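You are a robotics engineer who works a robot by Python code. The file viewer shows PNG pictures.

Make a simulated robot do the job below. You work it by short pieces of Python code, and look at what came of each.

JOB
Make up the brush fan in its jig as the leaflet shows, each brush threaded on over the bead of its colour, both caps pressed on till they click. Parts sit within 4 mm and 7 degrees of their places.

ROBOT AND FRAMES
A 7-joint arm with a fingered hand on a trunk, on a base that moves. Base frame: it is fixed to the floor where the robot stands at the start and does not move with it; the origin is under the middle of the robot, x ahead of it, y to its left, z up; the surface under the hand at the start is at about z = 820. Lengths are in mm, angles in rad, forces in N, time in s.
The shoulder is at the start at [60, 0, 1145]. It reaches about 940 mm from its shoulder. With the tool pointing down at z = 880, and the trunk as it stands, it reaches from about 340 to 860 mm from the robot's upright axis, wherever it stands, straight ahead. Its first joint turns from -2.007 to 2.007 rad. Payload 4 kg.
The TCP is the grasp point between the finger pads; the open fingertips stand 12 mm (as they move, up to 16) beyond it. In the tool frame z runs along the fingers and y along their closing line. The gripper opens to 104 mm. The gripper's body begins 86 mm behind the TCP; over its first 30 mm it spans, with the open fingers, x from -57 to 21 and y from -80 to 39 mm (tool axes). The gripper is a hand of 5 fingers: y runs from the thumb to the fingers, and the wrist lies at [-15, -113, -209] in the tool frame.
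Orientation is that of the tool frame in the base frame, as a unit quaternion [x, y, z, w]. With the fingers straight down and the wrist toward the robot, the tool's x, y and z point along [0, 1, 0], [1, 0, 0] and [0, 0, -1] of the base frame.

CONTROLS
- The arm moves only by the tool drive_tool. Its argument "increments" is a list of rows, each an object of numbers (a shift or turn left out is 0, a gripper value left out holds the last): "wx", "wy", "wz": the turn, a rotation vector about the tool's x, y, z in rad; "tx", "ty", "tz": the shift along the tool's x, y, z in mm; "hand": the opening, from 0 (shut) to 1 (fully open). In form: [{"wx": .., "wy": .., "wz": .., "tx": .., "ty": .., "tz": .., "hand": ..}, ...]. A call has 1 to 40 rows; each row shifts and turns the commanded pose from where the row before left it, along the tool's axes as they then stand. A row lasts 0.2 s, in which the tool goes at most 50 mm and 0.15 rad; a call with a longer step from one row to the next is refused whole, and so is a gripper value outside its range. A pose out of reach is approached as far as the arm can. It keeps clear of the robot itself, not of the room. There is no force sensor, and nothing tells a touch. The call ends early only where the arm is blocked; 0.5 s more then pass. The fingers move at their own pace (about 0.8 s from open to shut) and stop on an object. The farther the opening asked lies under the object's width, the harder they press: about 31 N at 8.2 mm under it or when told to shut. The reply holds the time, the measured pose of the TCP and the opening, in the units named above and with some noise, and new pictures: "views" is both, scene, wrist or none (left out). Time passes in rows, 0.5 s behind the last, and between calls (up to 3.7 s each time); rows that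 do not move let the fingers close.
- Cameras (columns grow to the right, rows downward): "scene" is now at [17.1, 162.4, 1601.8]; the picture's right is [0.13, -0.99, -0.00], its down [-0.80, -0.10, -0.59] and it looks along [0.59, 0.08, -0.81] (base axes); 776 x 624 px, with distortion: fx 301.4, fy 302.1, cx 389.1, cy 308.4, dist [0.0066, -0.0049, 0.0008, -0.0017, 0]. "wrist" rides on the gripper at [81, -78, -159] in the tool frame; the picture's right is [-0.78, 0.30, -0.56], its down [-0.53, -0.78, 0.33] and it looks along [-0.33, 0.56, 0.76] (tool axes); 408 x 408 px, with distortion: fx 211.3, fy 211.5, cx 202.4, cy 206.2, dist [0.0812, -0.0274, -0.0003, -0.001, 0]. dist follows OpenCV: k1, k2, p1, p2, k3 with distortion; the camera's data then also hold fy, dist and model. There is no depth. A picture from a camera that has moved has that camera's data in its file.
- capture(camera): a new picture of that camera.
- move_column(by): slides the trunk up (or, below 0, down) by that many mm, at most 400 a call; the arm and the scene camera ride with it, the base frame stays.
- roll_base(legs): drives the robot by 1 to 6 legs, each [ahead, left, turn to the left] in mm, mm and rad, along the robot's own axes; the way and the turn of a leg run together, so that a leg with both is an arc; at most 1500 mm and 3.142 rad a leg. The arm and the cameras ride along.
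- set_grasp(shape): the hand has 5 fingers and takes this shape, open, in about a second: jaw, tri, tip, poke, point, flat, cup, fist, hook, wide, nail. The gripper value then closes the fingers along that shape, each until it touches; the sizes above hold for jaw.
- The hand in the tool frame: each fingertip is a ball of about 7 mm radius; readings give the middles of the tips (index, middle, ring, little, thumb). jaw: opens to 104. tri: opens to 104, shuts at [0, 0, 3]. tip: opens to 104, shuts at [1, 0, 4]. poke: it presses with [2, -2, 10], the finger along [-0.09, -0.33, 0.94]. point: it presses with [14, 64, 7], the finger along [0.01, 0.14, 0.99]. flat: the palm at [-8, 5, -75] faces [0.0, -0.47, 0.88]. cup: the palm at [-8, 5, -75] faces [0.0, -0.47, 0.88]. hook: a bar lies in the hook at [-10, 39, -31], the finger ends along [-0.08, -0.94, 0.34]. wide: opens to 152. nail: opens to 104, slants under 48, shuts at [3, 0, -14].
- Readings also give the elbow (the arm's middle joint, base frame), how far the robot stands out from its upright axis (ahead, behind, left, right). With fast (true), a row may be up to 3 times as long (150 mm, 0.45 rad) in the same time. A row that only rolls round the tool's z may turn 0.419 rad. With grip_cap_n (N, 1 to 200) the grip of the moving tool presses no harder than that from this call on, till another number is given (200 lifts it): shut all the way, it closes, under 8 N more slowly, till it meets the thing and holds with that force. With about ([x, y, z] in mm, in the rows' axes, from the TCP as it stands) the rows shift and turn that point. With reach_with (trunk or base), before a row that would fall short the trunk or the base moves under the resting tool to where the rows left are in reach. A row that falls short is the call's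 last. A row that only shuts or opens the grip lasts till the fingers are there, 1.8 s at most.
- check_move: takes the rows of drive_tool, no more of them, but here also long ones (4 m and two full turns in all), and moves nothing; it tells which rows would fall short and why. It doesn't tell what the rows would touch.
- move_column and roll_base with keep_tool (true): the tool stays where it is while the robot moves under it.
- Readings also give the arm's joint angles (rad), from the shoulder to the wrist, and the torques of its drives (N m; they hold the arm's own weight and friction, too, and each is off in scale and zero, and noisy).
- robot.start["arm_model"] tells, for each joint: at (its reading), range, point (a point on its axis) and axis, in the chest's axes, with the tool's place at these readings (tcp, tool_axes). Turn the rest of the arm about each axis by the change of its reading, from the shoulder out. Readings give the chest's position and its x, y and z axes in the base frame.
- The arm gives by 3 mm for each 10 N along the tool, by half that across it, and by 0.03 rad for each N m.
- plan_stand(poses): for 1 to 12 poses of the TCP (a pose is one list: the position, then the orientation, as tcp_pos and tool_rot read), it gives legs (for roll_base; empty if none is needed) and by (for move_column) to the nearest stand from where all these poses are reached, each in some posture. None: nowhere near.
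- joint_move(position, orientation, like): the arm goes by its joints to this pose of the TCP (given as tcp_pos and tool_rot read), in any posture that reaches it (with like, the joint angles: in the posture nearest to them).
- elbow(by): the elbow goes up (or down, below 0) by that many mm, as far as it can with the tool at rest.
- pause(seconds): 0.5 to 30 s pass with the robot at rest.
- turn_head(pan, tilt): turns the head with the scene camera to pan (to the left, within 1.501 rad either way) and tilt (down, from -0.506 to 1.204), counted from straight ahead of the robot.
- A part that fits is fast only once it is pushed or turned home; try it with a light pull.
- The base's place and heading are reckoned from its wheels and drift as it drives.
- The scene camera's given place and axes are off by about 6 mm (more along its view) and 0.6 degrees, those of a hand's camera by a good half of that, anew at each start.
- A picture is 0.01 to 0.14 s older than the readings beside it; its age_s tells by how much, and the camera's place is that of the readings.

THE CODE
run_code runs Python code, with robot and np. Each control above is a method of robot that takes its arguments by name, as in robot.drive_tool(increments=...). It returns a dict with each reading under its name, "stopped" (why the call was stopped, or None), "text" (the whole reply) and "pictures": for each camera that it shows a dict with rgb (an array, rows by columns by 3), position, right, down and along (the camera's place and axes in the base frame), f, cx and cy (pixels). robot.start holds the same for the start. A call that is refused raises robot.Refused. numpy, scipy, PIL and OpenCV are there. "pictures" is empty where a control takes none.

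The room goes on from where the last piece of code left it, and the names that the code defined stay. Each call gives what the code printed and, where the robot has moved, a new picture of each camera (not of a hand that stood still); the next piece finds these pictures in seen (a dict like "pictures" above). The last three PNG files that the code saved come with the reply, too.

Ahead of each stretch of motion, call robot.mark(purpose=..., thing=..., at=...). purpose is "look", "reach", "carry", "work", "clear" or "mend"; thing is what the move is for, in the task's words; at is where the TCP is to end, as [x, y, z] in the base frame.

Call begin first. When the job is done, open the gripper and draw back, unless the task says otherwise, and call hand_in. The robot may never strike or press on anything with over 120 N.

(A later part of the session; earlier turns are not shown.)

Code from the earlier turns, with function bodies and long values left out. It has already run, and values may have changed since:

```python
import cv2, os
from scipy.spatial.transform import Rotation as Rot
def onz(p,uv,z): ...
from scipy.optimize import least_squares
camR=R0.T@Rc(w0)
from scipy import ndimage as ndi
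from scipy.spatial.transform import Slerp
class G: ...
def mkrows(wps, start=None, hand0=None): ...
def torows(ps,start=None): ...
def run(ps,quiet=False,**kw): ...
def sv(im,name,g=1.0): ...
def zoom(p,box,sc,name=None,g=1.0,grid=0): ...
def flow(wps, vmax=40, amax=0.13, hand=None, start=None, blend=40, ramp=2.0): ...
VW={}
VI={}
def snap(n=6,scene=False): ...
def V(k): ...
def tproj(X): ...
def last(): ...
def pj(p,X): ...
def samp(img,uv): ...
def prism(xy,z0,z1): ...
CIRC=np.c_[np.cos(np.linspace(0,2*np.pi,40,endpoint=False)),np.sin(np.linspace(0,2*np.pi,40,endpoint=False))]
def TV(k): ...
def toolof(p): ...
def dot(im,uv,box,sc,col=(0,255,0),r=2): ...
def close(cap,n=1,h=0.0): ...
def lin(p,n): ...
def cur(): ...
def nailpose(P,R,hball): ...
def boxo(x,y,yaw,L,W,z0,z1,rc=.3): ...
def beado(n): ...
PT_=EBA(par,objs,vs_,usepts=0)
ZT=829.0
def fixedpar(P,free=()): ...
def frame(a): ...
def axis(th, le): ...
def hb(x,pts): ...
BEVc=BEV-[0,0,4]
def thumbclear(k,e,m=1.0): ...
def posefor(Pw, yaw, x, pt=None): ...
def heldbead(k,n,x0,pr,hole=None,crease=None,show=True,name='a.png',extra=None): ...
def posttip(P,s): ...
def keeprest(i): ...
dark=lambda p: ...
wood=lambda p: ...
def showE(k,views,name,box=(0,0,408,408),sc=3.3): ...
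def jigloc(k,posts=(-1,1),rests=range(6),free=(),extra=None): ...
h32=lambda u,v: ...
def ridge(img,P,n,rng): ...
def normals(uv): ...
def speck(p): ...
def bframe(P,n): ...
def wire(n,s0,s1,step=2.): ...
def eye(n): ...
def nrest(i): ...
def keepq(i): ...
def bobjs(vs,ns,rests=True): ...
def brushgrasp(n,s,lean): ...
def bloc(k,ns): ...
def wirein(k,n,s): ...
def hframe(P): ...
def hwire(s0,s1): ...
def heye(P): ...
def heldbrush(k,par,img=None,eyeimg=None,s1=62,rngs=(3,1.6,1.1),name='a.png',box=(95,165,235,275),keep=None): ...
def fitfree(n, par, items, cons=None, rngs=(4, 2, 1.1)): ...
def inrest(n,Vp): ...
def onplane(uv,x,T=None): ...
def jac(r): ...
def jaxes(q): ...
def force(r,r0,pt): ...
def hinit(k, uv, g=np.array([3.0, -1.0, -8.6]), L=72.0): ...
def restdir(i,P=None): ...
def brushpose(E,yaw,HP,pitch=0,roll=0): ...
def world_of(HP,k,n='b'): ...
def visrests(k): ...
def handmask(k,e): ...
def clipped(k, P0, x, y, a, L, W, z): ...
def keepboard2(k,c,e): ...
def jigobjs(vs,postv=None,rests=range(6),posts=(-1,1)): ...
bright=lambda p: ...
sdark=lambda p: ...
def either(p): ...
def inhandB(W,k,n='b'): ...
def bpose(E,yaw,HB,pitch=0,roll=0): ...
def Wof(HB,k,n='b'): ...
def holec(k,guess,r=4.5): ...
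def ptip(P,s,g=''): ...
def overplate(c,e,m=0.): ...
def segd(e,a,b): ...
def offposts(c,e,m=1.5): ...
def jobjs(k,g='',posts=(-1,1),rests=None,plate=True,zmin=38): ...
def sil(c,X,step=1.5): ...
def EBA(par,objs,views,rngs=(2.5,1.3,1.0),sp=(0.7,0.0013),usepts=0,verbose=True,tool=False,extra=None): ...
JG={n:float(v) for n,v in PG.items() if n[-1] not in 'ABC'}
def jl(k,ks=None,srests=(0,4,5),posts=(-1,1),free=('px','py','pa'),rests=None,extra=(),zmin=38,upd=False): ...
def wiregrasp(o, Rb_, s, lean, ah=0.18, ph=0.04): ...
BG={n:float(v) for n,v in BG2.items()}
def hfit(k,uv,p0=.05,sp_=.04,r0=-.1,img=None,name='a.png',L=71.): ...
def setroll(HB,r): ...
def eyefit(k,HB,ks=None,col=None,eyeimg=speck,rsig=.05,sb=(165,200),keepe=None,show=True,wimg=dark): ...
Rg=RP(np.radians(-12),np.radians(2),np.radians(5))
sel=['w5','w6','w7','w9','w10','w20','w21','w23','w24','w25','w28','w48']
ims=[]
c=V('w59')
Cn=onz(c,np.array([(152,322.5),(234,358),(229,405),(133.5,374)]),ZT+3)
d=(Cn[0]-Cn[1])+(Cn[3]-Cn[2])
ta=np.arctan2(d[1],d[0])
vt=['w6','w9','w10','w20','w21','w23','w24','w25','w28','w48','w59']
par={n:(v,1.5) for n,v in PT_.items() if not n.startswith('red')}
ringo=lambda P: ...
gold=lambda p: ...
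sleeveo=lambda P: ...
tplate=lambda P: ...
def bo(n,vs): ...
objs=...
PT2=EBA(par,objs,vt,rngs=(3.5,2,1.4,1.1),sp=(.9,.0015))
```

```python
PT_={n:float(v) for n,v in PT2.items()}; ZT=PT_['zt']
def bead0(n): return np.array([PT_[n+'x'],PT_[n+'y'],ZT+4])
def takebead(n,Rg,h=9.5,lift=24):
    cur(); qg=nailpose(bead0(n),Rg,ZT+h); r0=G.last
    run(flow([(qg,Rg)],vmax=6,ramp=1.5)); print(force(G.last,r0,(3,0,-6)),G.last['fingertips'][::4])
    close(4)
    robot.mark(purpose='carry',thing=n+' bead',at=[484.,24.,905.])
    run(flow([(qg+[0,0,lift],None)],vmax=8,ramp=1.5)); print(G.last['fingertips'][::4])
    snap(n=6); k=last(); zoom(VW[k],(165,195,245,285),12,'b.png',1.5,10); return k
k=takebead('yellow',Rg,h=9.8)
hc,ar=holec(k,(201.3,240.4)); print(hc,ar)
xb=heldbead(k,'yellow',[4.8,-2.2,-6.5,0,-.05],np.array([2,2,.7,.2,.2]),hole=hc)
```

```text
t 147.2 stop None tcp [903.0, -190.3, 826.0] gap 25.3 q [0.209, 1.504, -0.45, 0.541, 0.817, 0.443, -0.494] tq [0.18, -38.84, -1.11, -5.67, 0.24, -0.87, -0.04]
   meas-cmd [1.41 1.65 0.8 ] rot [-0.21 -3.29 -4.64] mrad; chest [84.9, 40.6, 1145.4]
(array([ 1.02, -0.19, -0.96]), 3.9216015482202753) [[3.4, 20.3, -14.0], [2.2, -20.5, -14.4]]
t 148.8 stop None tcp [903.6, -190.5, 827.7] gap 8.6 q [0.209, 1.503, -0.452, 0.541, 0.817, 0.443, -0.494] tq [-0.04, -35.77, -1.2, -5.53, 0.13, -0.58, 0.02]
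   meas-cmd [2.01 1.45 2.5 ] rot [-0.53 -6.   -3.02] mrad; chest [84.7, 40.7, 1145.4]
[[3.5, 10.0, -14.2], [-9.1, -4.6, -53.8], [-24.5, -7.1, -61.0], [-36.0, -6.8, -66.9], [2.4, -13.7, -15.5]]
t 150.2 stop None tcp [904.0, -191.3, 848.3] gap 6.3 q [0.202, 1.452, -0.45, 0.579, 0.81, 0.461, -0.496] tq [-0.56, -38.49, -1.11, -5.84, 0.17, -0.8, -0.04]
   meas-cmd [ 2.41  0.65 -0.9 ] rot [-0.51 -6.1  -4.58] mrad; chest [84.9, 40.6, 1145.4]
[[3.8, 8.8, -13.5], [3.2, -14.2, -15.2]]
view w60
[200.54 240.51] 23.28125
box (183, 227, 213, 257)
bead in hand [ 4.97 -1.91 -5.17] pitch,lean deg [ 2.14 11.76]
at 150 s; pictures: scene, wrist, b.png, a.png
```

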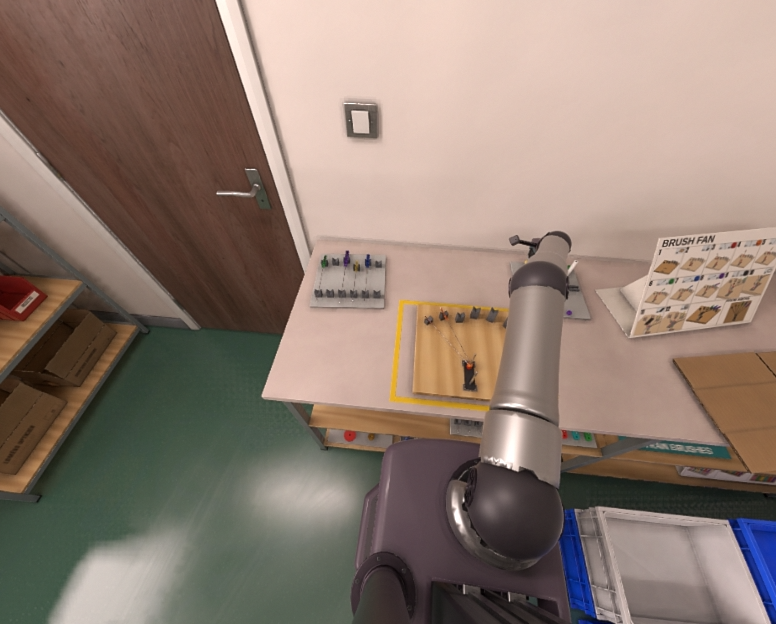

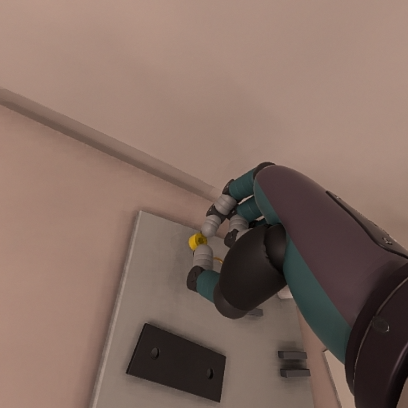

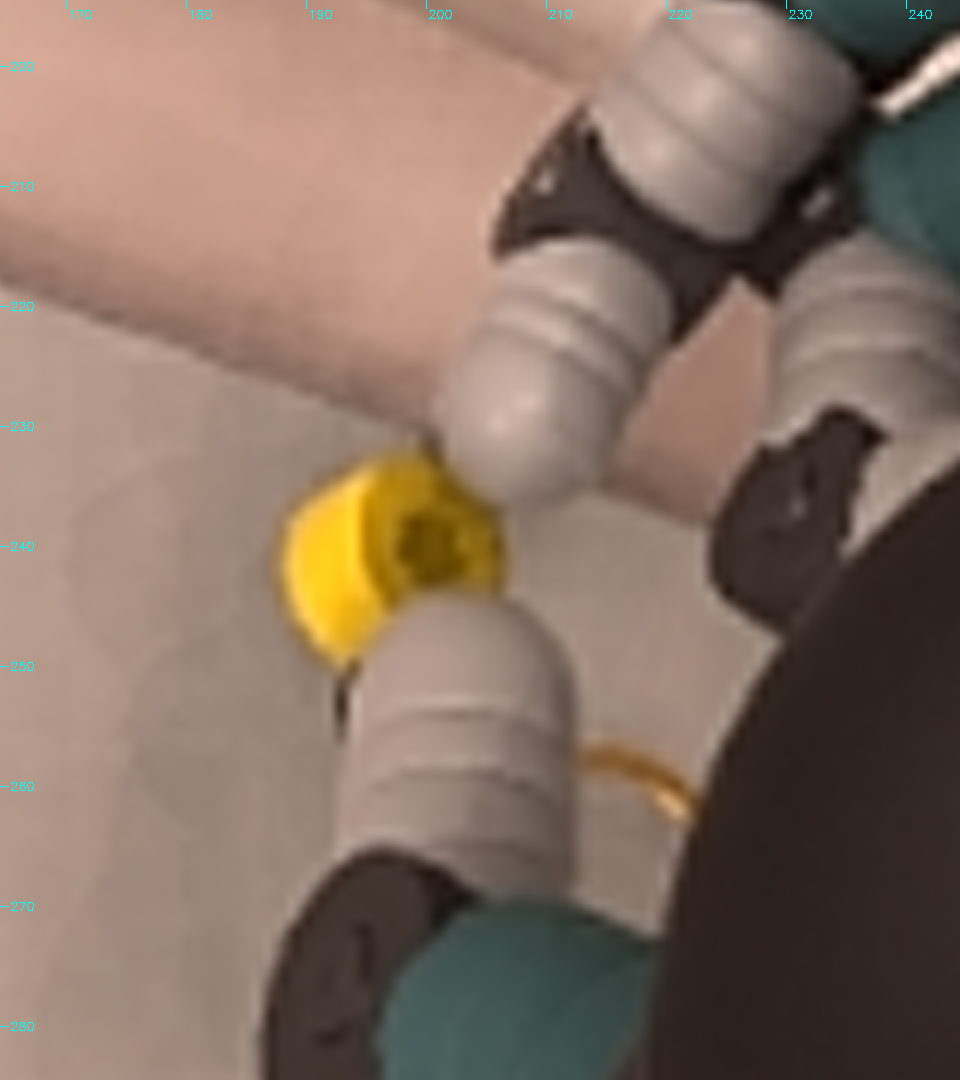

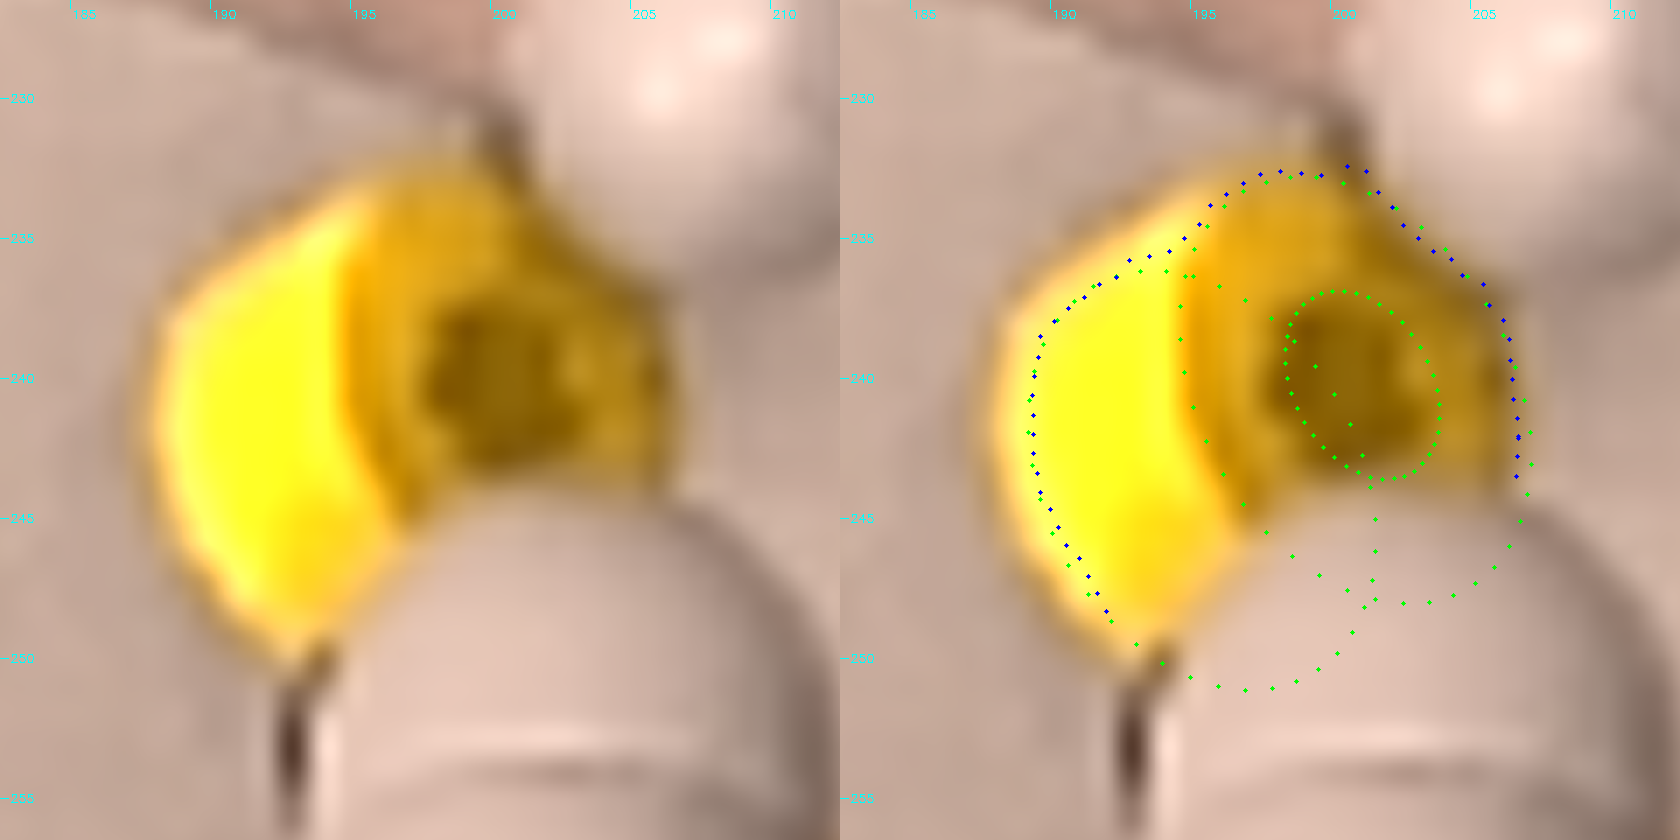

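```python
def ycc(p):
    im=p['rgbf']; Y=im@[.299,.587,.114]; return [Y,(im[...,2]-Y)*.564,(im[...,0]-Y)*.713]
def uedge(ims,Q,n,rg,w=(1,1.2,1.2)):
    d=np.arange(-rg-.5,rg+.51,.125); S_=0
    for im,w_ in zip(ims,w): S_=S_+(w_*ndi.gaussian_filter1d(samp(im,Q[:,None]+d[None,:,None]*n[:,None]),3.5,axis=1,order=1,mode='nearest')*8)**2
    i=np.argmax(S_[:,4:-4],1)+4; ok=(i>4)&(i<len(d)-5); return Q+d[i][:,None]*n,np.sqrt(S_[np.arange(len(i)),i])*ok
def tipsclear(k,e,m=1.2,idx=True):
    ok=thumbclear(k,e,m)
    if idx:
        ft=np.array(VI[k]['r']['fingertips'][0]); b=tproj(ft)[0]; rr=np.linalg.norm(tproj(ft+camR[:,0]*6.3)[0]-b); ok&=np.linalg.norm(e-b,axis=1)>rr+m
    return ok
def hbead(k,x0,pr=np.array([2,2,.7,.15,.15]),name='a.png',rh=3.0,usehole=True,keep=None):
    T=TV(k); ims=ycc(T); x=np.array(x0,float); x00=x.copy(); C_=np.c_[np.cos(np.linspace(0,2*np.pi,60)),np.sin(np.linspace(0,2*np.pi,60))]
    for rg in (2,1.3,.9):
        Q,nn,(i0,i1,t),_=sil(T,hb(x,BEVc),.7); L=[BEVc[i0]*(1-t[:,None])+BEVc[i1]*t[:,None]]; Qs=[Q]; Ns=[nn]; sg=[np.full(len(Q),.35)]
        v=frame(axis(x[3],x[4])).T@(T['position']-x[:3]); v=v[:2]/np.linalg.norm(v[:2])
        for rad,z,sel,s_ in [(6.75,3.8,C_@v>.45,.45)]+([(rh,4.,C_@v>-2,.6)] if usehole else []):
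            Y=np.c_[C_*rad,np.full(60,z)]; q=pj(T,hb(x,Y)); L.append(Y[sel]); Qs.append(q[sel]); Ns.append(normals(q)[sel]); sg.append(np.full(sel.sum(),s_))
        L,Q,nn,sg=map(np.concatenate,(L,Qs,Ns,sg)); e,g=uedge(ims,Q,nn,rg); ok=(g>6)&tipsclear(k,e)
        if keep is not None: ok&=keep(e)
        L,e,nn,sg=L[ok],e[ok],nn[ok],sg[ok]
        f=lambda x:np.r_[((e-pj(T,hb(x,L)))*nn).sum(1)/sg/1.7,(x-x00)/pr]
        r=least_squares(f,x,loss='soft_l1',x_scale=pr,jac=lambda x:np.array([(f(x+d)-f(x-d))/(2*d.sum()) for d in np.diag([.02,.02,.02,.003,.003])]).T); x=r.x
    if name:
        c=pj(T,x[:3])[0].round().astype(int); box=(int(c[0])-15,int(c[1])-15,int(c[0])+15,int(c[1])+15); a=zoom(T,box,24,None,1.5,5); b=a.copy()
        dot(b,pj(T,hb(x,np.r_[prism(CIRC*6.8,-3.8,3.8),prism(CIRC*3,4,4)])),box,24,r=2); dot(b,e,box,24,(0,0,255),2); sv(np.hstack([a,b]),name)
    print(k,'bead in hand',x[:3],'pitch,lean deg',np.degrees(x[3:]),'sd',np.sqrt(np.diag(np.linalg.inv(r.jac.T@r.jac)))*[1,1,1,57,57]); return x
hbead('w49',[4.86,-2.3,-6.5,0,.03],name='b.png'); hbead('w50',[4.86,-2.3,-6.5,0,.03],name=None)
xb=hbead('w60',[5.2,-2.1,-6.,0,.06])
```

```text
w49 bead in hand [ 5.41 -2.1  -6.81] pitch,lean deg [ 4.3  -2.61] sd [0.36 0.41 0.73 1.71 2.71]
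w50 bead in hand [ 5.25 -2.44 -6.71] pitch,lean deg [3.78 0.29] sd [0.34 0.4  0.69 1.73 2.76]
w60 bead in hand [ 6.11 -2.69 -6.14] pitch,lean deg [4.49 8.51] sd [0.32 0.38 0.67 1.73 2.55]
at 150 s; pictures: b.png, a.png
```

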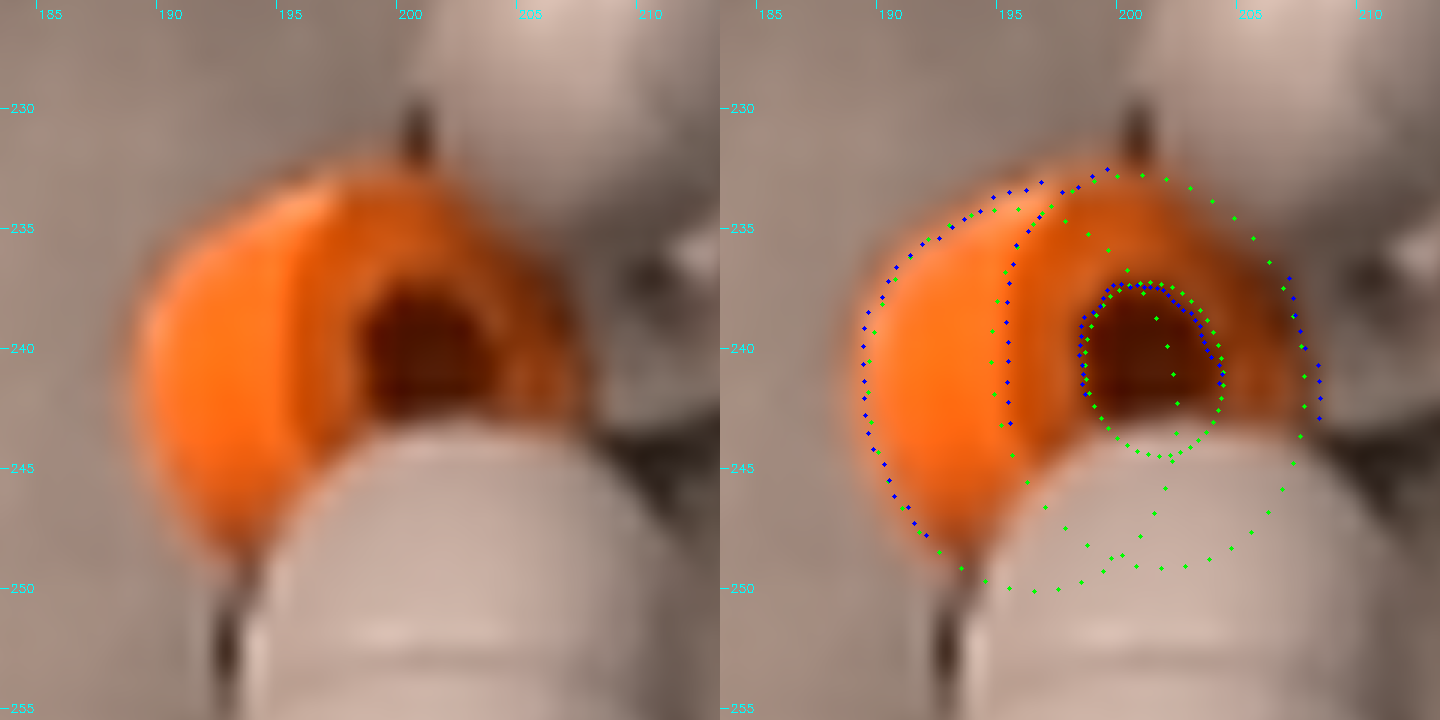

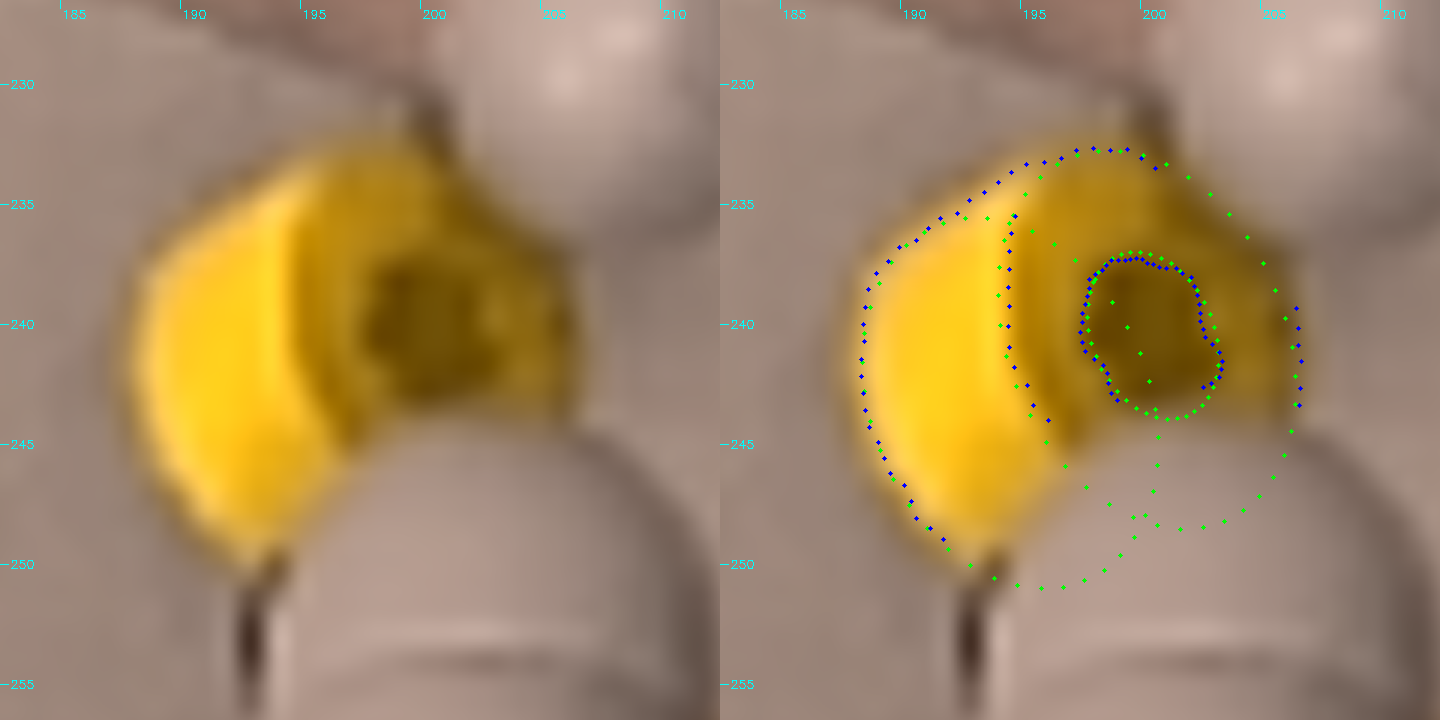

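```python
k=last(); EBA(fixedpar(PT_),[(tplate,dark,[k],None)],[k],verbose=False); cur()
PFn=posttip(JG,1); BYAW=np.radians(50)
qh,Rh_=posefor(PFn+[0,0,15],BYAW,xb); p0=G.cp.copy(); Rm=Slerp([0,1],Rot.from_matrix([G.cR,Rh_]))
run(flow([(p0+[-10,3,50],None),([760,-125,945],Rm(.3).as_matrix()),(qh+[25,-14,22],Rh_),(qh,Rh_)],vmax=40,blend=28,ramp=2.5))
snap(n=6,scene=True); k=last(); print(G.last['fingertips'][::4])
xb=hbead(k,xb)
VI[k]['mask']=[((198,241),(198,241),12)]; P=jl(k); PFn=posttip(P,1); showE(k,[k],'b.png',(40,130,330,360),4.4)
p,R=toolof(V(k)); print('bead-post',p+R@xb[:3]-PFn,'axis',R@axis(*xb[3:]))
```

```text
t 153.9 stop None tcp [485.8, 23.6, 927.3] gap 6.2 q [1.309, 0.787, 0.946, 2.304, 0.911, 0.208, -2.374] tq [0.47, -15.58, 3.42, -1.27, 0.2, 0.58, -0.03]
   meas-cmd [-0.73  0.91 -0.19] rot [-3.19  5.22  5.14] mrad; chest [83.1, 42.1, 1144.5]
view w61
[[3.8, 8.8, -13.5], [3.2, -14.2, -15.2]]
w61 bead in hand [ 6.05 -2.87 -6.3 ] pitch,lean deg [6.73 3.41] sd [0.33 0.39 0.67 1.64 2.74]
tcp [485.6   23.15 927.48] -cmd [-0.92  0.46 -0.01] dv [ 0.37 -0.29 -0.42  0.42  0.26 -0.4 ] {'px': np.float64(0.555), 'py': np.float64(-0.226), 'pa': np.float64(-0.009)} rms 0.47 far post [479.81  23.79 917.67]
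bead-post [-1.57  0.69 15.16] axis [-0.02 -0.09  1.  ]
at 154 s; pictures: scene, wrist, a.png, b.png
```

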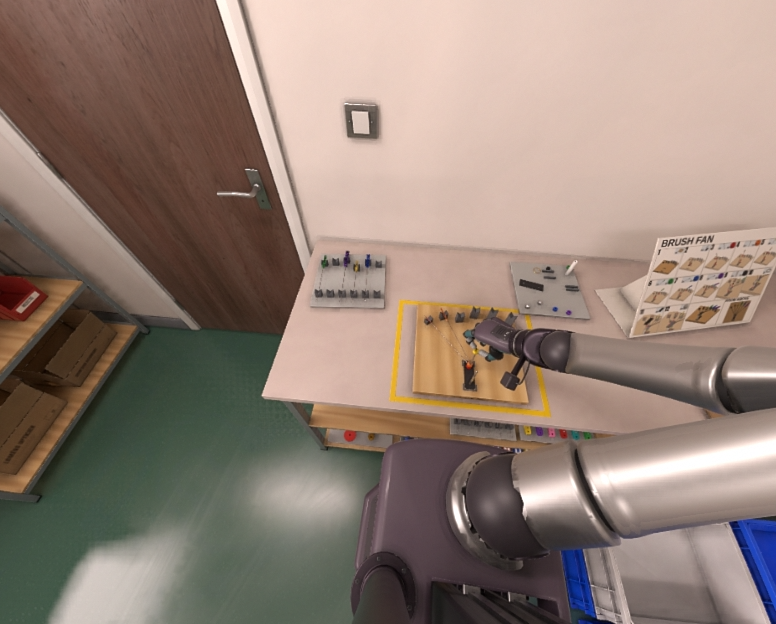

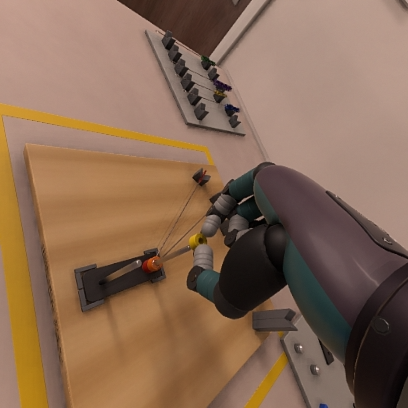

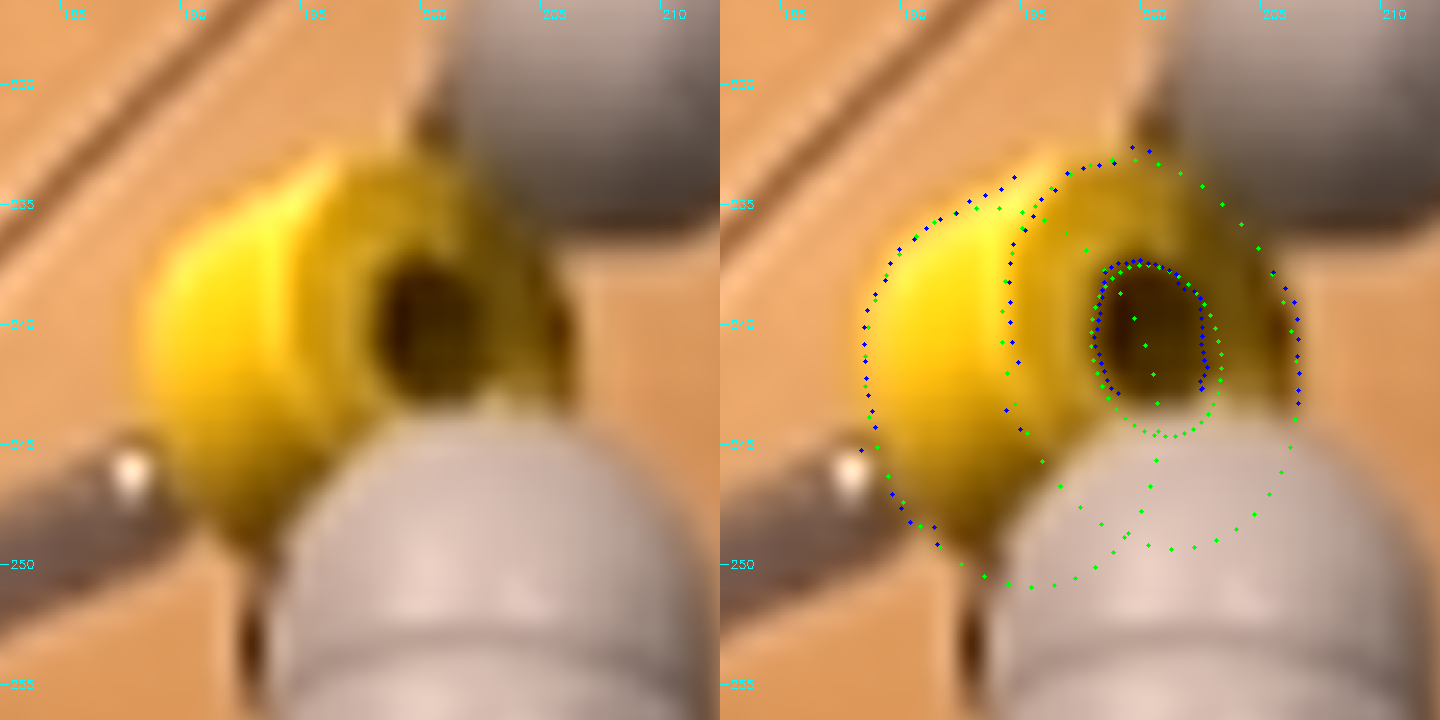

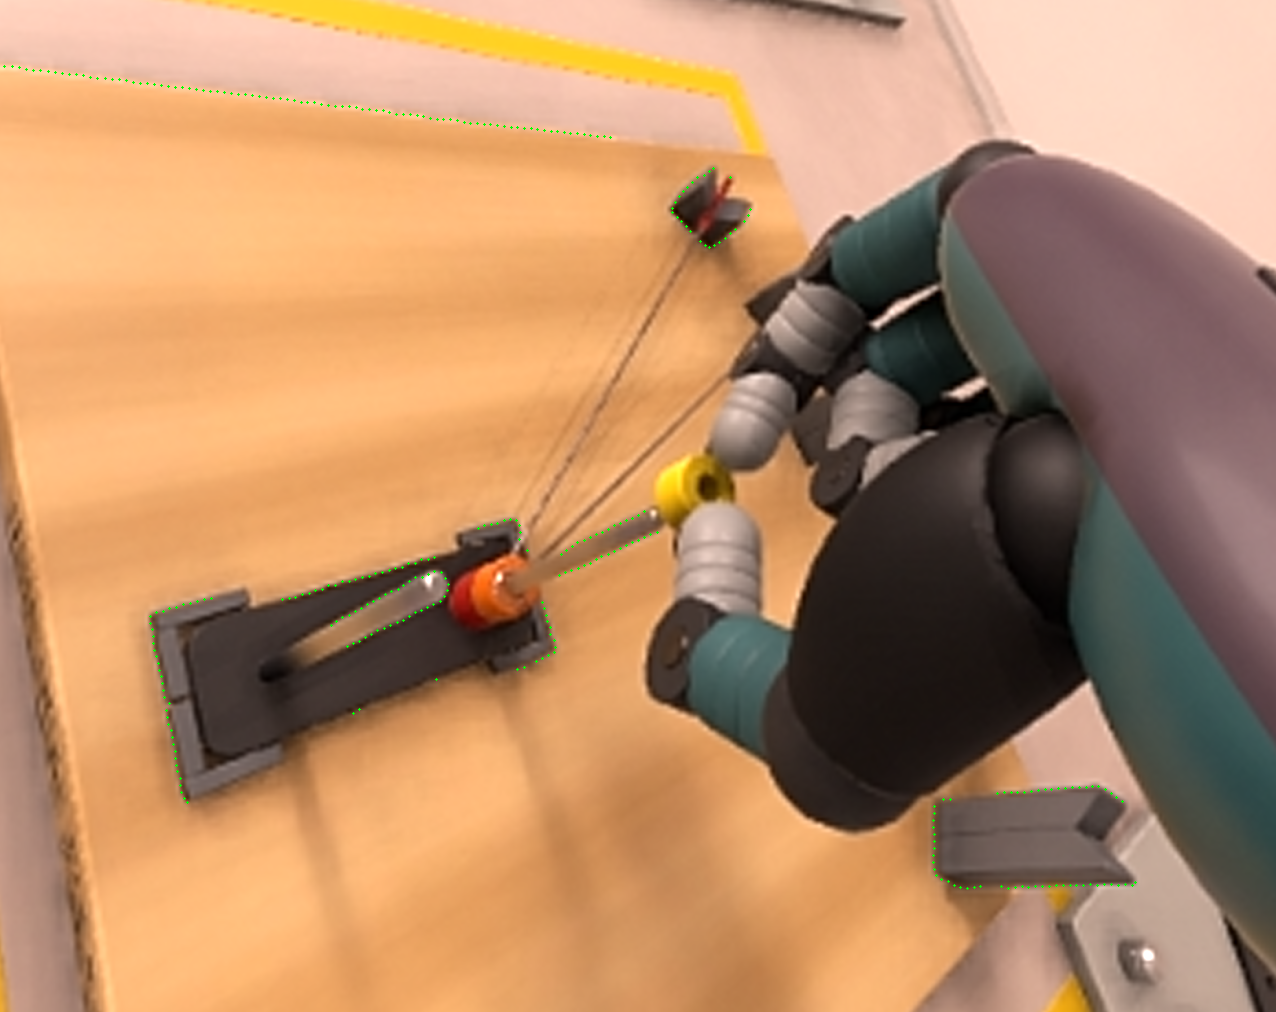

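```python
def threadbead(xb,PFn,depth=6,R=None):
    cur(); r0=G.last; Ra=G.cR if R is None else R; qa=PFn+[0,0,8]-Ra@xb[:3]; qb=qa-[0,0,8+depth]
    run(mkrows([(qa,Ra,None,4),(qb,Ra,None,2.8)])); print(force(G.last,r0,(4,-2,-6)))
    snap(n=4); k=last(); zoom(VW[k],(75,200,235,320),8,'a.png',1.5,10)
JG.update({n:P[n] for n in ('px','py','pa')})
threadbead(xb,PFn)
```

```text
t 155.7 stop None tcp [488.7, 22.8, 907.4] gap 6.1 q [1.306, 0.888, 0.937, 2.29, 0.888, 0.141, -2.417] tq [-0.56, -16.42, 3.36, -1.09, 0.05, 0.6, -0.02]
   meas-cmd [1.52 0.34 1.08] rot [-2.86  1.32  0.83] mrad; chest [83.2, 41.9, 1144.5]
(array([-0.51, -0.87,  1.42]), 6.023789930044504)
view w62
at 156 s; pictures: scene, wrist, a.png
```

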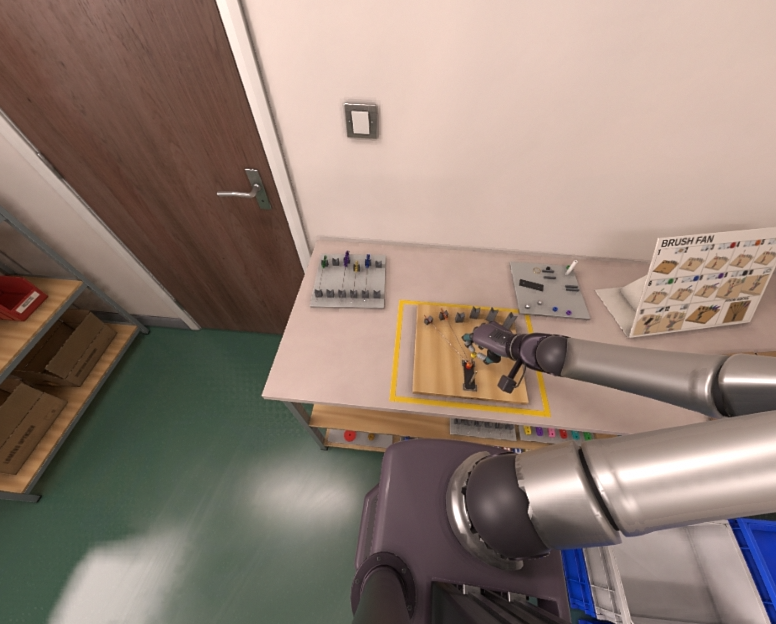

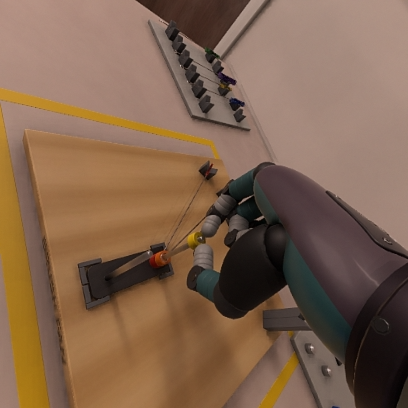

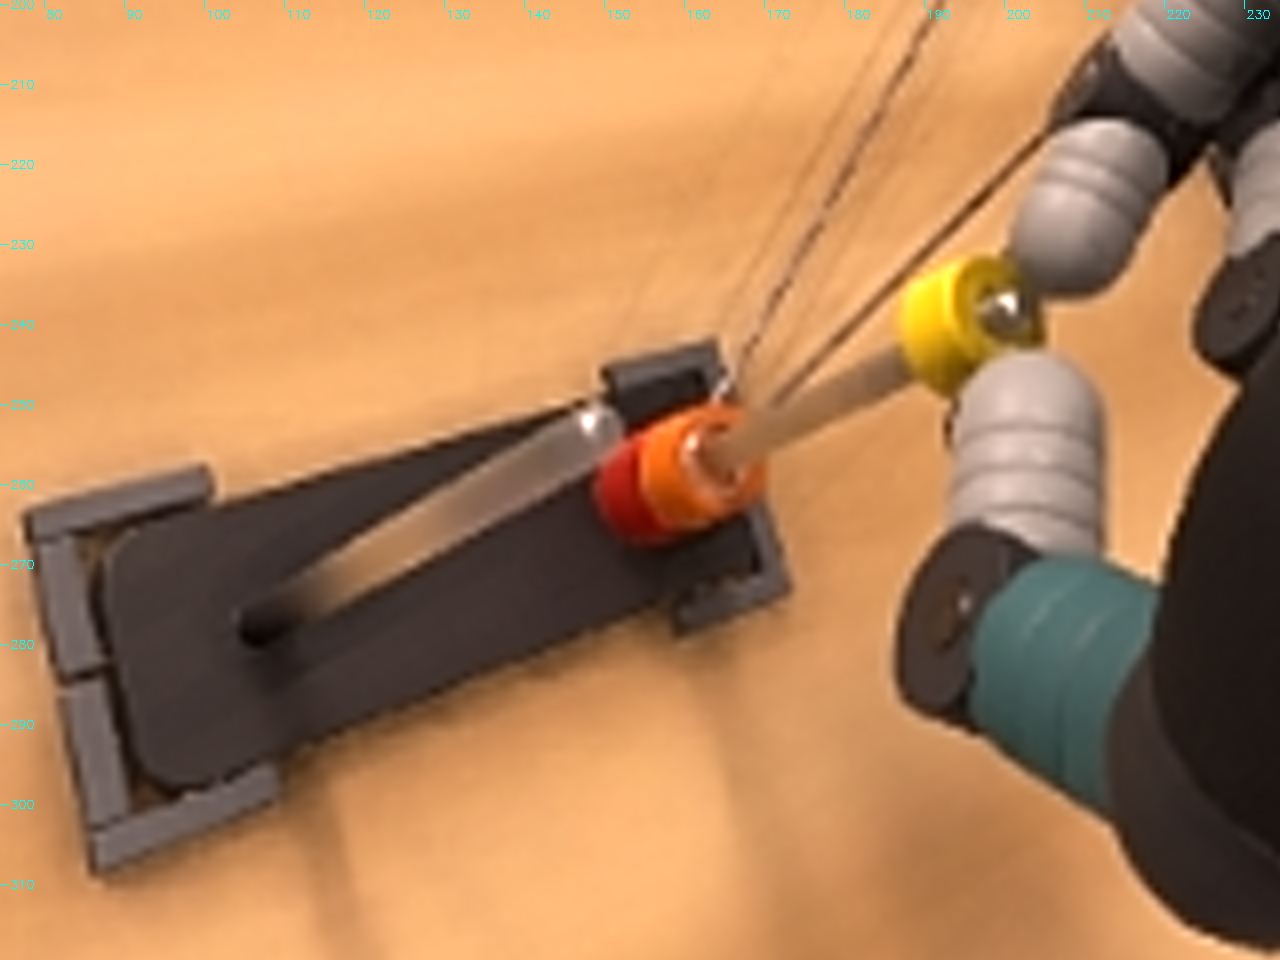

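```python
def to_brush(n,bead,ah=.1,lean=1.5,s=72):
    o,Rb_=bframe(BG,n); qg,Rg=wiregrasp(o,Rb_,s,np.radians(lean),ah=ah,ph=.02)
    t=robot.check_move(increments=torows([(qg+[0,0,60],Rg,.12),(qg-[0,0,1],Rg,.12)]))['text']; print(qg,t[:150])
    assert t.startswith('every')
    p0=G.cp.copy(); R0_=G.cR.copy()
    robot.mark(purpose='clear',thing=bead+' bead',at=[float(v) for v in p0+[0,0,25]])
    run([(p0,R0_,.2)],quiet=True)
    robot.mark(purpose='reach',thing=n+' brush',at=[float(v) for v in qg])
    Rm=Slerp([0,1],Rot.from_matrix([R0_,Rg]))
    run(flow([(p0+[0,0,36],R0_,.2),(p0+[35,45,42],Rm(.1).as_matrix(),.2),(qg+[-15,-20,60],Rg,.12),(qg+[0,0,14],Rg,.12)],vmax=42,blend=20,ramp=2.5))
    snap(n=6,scene=True); k=last(); print(G.last['fingertips'][::4]); return k
k=to_brush('yellow','yellow')
bloc(k,['purple','yellow','blue']); wirein(k,'yellow',72); showE(k,[k],'a.png',(30,70,300,370),4.4); zoom(VW['s'+k[1:]],(400,295,520,400),9,'b.png',1.2,10)
```

```text
[728.86 397.26 836.2 ] every row is in reach
fingertips at the last pose, as now bent (base frame): [[727.0, 407.0, 849.0], [741.0, 394.0, 890.0], [758.0, 391.0, 897.0], [76
t 161.5 stop None tcp [731.8, 397.6, 850.9] gap 13.2 q [-0.265, 1.375, 0.309, 0.688, 0.422, 0.942, -1.496] tq [0.28, -35.99, 1.97, -5.59, 0.72, 0.09, -0.04]
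   meas-cmd [2.94 0.34 0.7 ] rot [-5.82  3.93 -3.41] mrad; chest [82.6, 43.8, 1145.7]
view w63
[[2.7, 13.3, -14.1], [2.7, -15.4, -14.8]]
tcp [730.94 397.5  850.13] wire in tool [ 4.23 -1.56  4.29] dir [-0.99  0.11 -0.02] dv [ 1.04 -0.26 -0.36  0.44  0.09 -0.05]
at 161 s; pictures: scene, wrist, a.png, b.png
```

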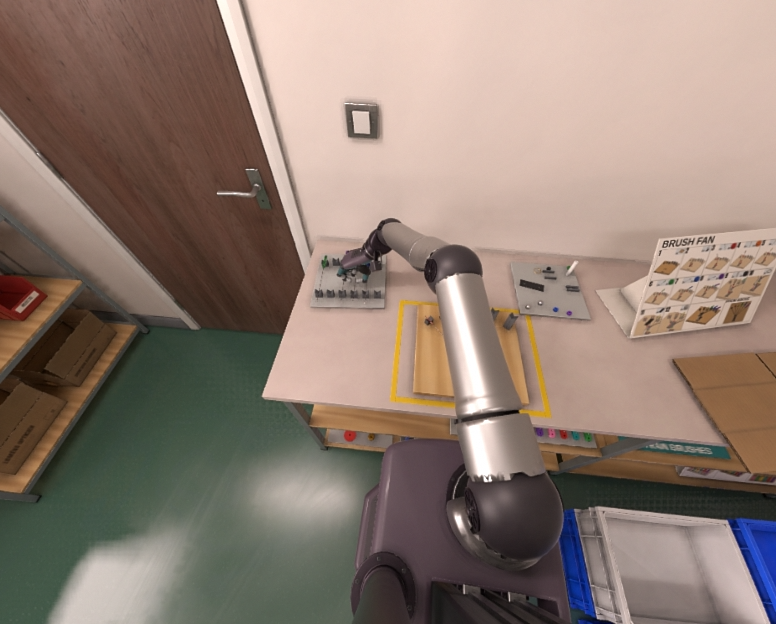

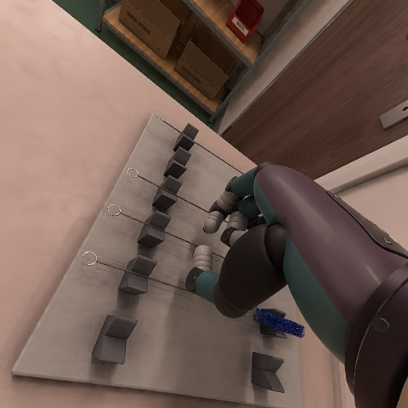

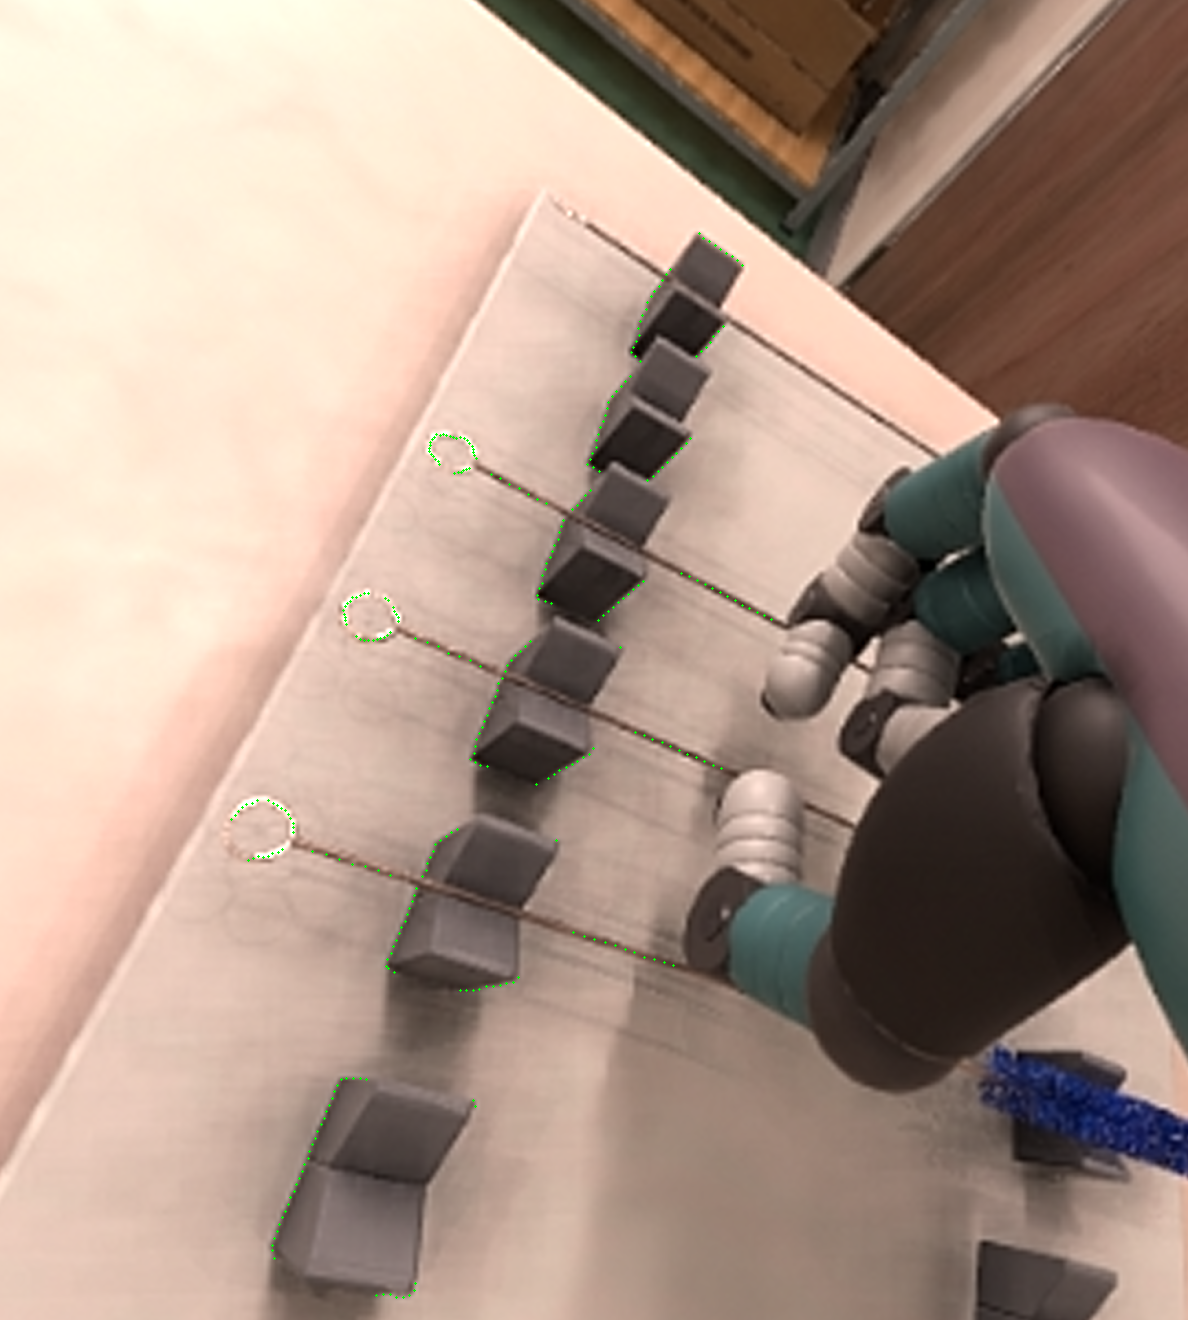

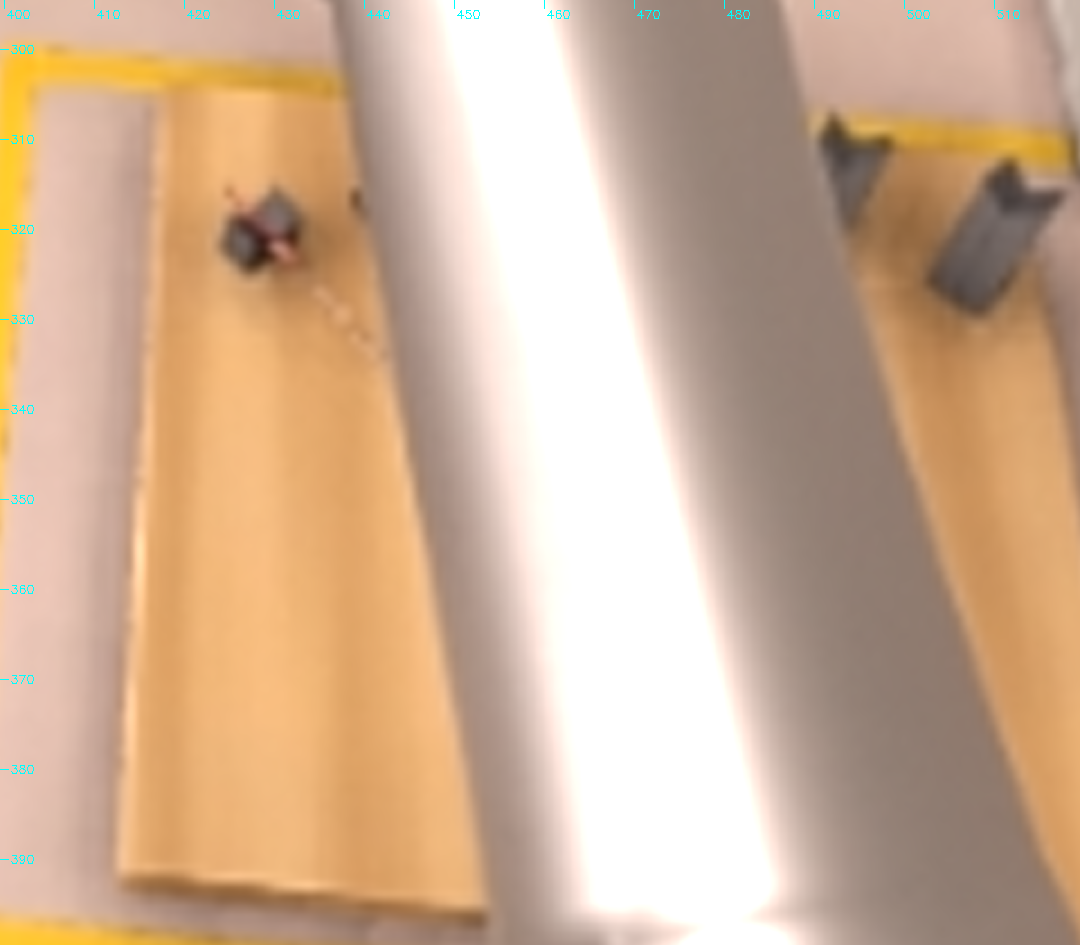

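```python
def takebrush(n,others,ah=.1,lean=1.5,s=72,at=(552.,36.,861.),lift=24):
    cur(); r0=G.last; o,Rb_=bframe(BG,n); qg,Rg=wiregrasp(o,Rb_,s,np.radians(lean),ah=ah,ph=.02)
    run(flow([(qg,Rg,.12)],vmax=6,ramp=1.5)); print(force(G.last,r0,(3,0,-6)))
    snap(n=3); k=last(); bloc(k,others+[n]); p,R=toolof(V(k)); wi=R.T@(o+Rb_[:,0]*s-p); print('wire in tool',wi)
    if abs(wi[2]+9.7)<1.6 and abs(wi[1]+1)<2.5:
        close(6); snap(n=3)
        robot.mark(purpose='carry',thing=n+' brush',at=list(at))
        run(flow([(G.cp+[0,0,lift],None)],vmax=7,ramp=1.5)); print(G.last['fingertips'][::4])
        snap(n=6,scene=True); bloc(last(),others)
    box=(70,160,250,280); sv(np.vstack([zoom(VW['w%d'%(G.nv-i)],box,6.5,None,1.5,10) for i in (2,1)]),'b.png')
takebrush('yellow',['purple','blue'],s=73)
```

```text
t 162.6 stop None tcp [729.8, 398.0, 837.5] gap 13.2 q [-0.265, 1.4, 0.312, 0.677, 0.421, 0.93, -1.518] tq [-0.44, -35.87, 1.87, -5.79, 0.67, 0.1, 0.07]
   meas-cmd [-0.06  0.62  1.3 ] rot [-5.68 -6.14  2.47] mrad; chest [82.6, 43.8, 1145.7]
(array([ 0.15, -0.2 ,  0.22]), 4.364243395677989)
view w64
wire in tool [ 2.99 -1.37 -8.72]
t 163.8 stop None tcp [730.0, 398.1, 837.8] gap 0.0 q [-0.265, 1.4, 0.312, 0.675, 0.421, 0.932, -1.517] tq [-0.41, -35.78, 1.74, -5.23, 0.6, 0.1, 0.06]
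   meas-cmd [0.14 0.72 1.6 ] rot [-5.68 -6.14  2.47] mrad; chest [82.6, 43.8, 1145.7]
[[4.8, 2.4, -13.2], [-9.7, -4.0, -49.3], [-24.9, -7.0, -57.1], [-35.9, -8.0, -63.0], [3.4, -7.0, -15.0]]
view w65
t 165.2 stop None tcp [730.9, 396.7, 860.8] gap 0.0 q [-0.257, 1.356, 0.318, 0.703, 0.419, 0.948, -1.503] tq [-0.08, -36.96, 1.85, -5.66, 0.66, 0.08, 0.09]
   meas-cmd [ 1.04 -0.68  0.6 ] rot [ 0.27 -0.1   2.47] mrad; chest [82.6, 43.8, 1145.7]
[[4.8, 2.4, -13.2], [2.8, -8.9, -15.3]]
view w66
at 165 s; pictures: scene, wrist, b.png
```

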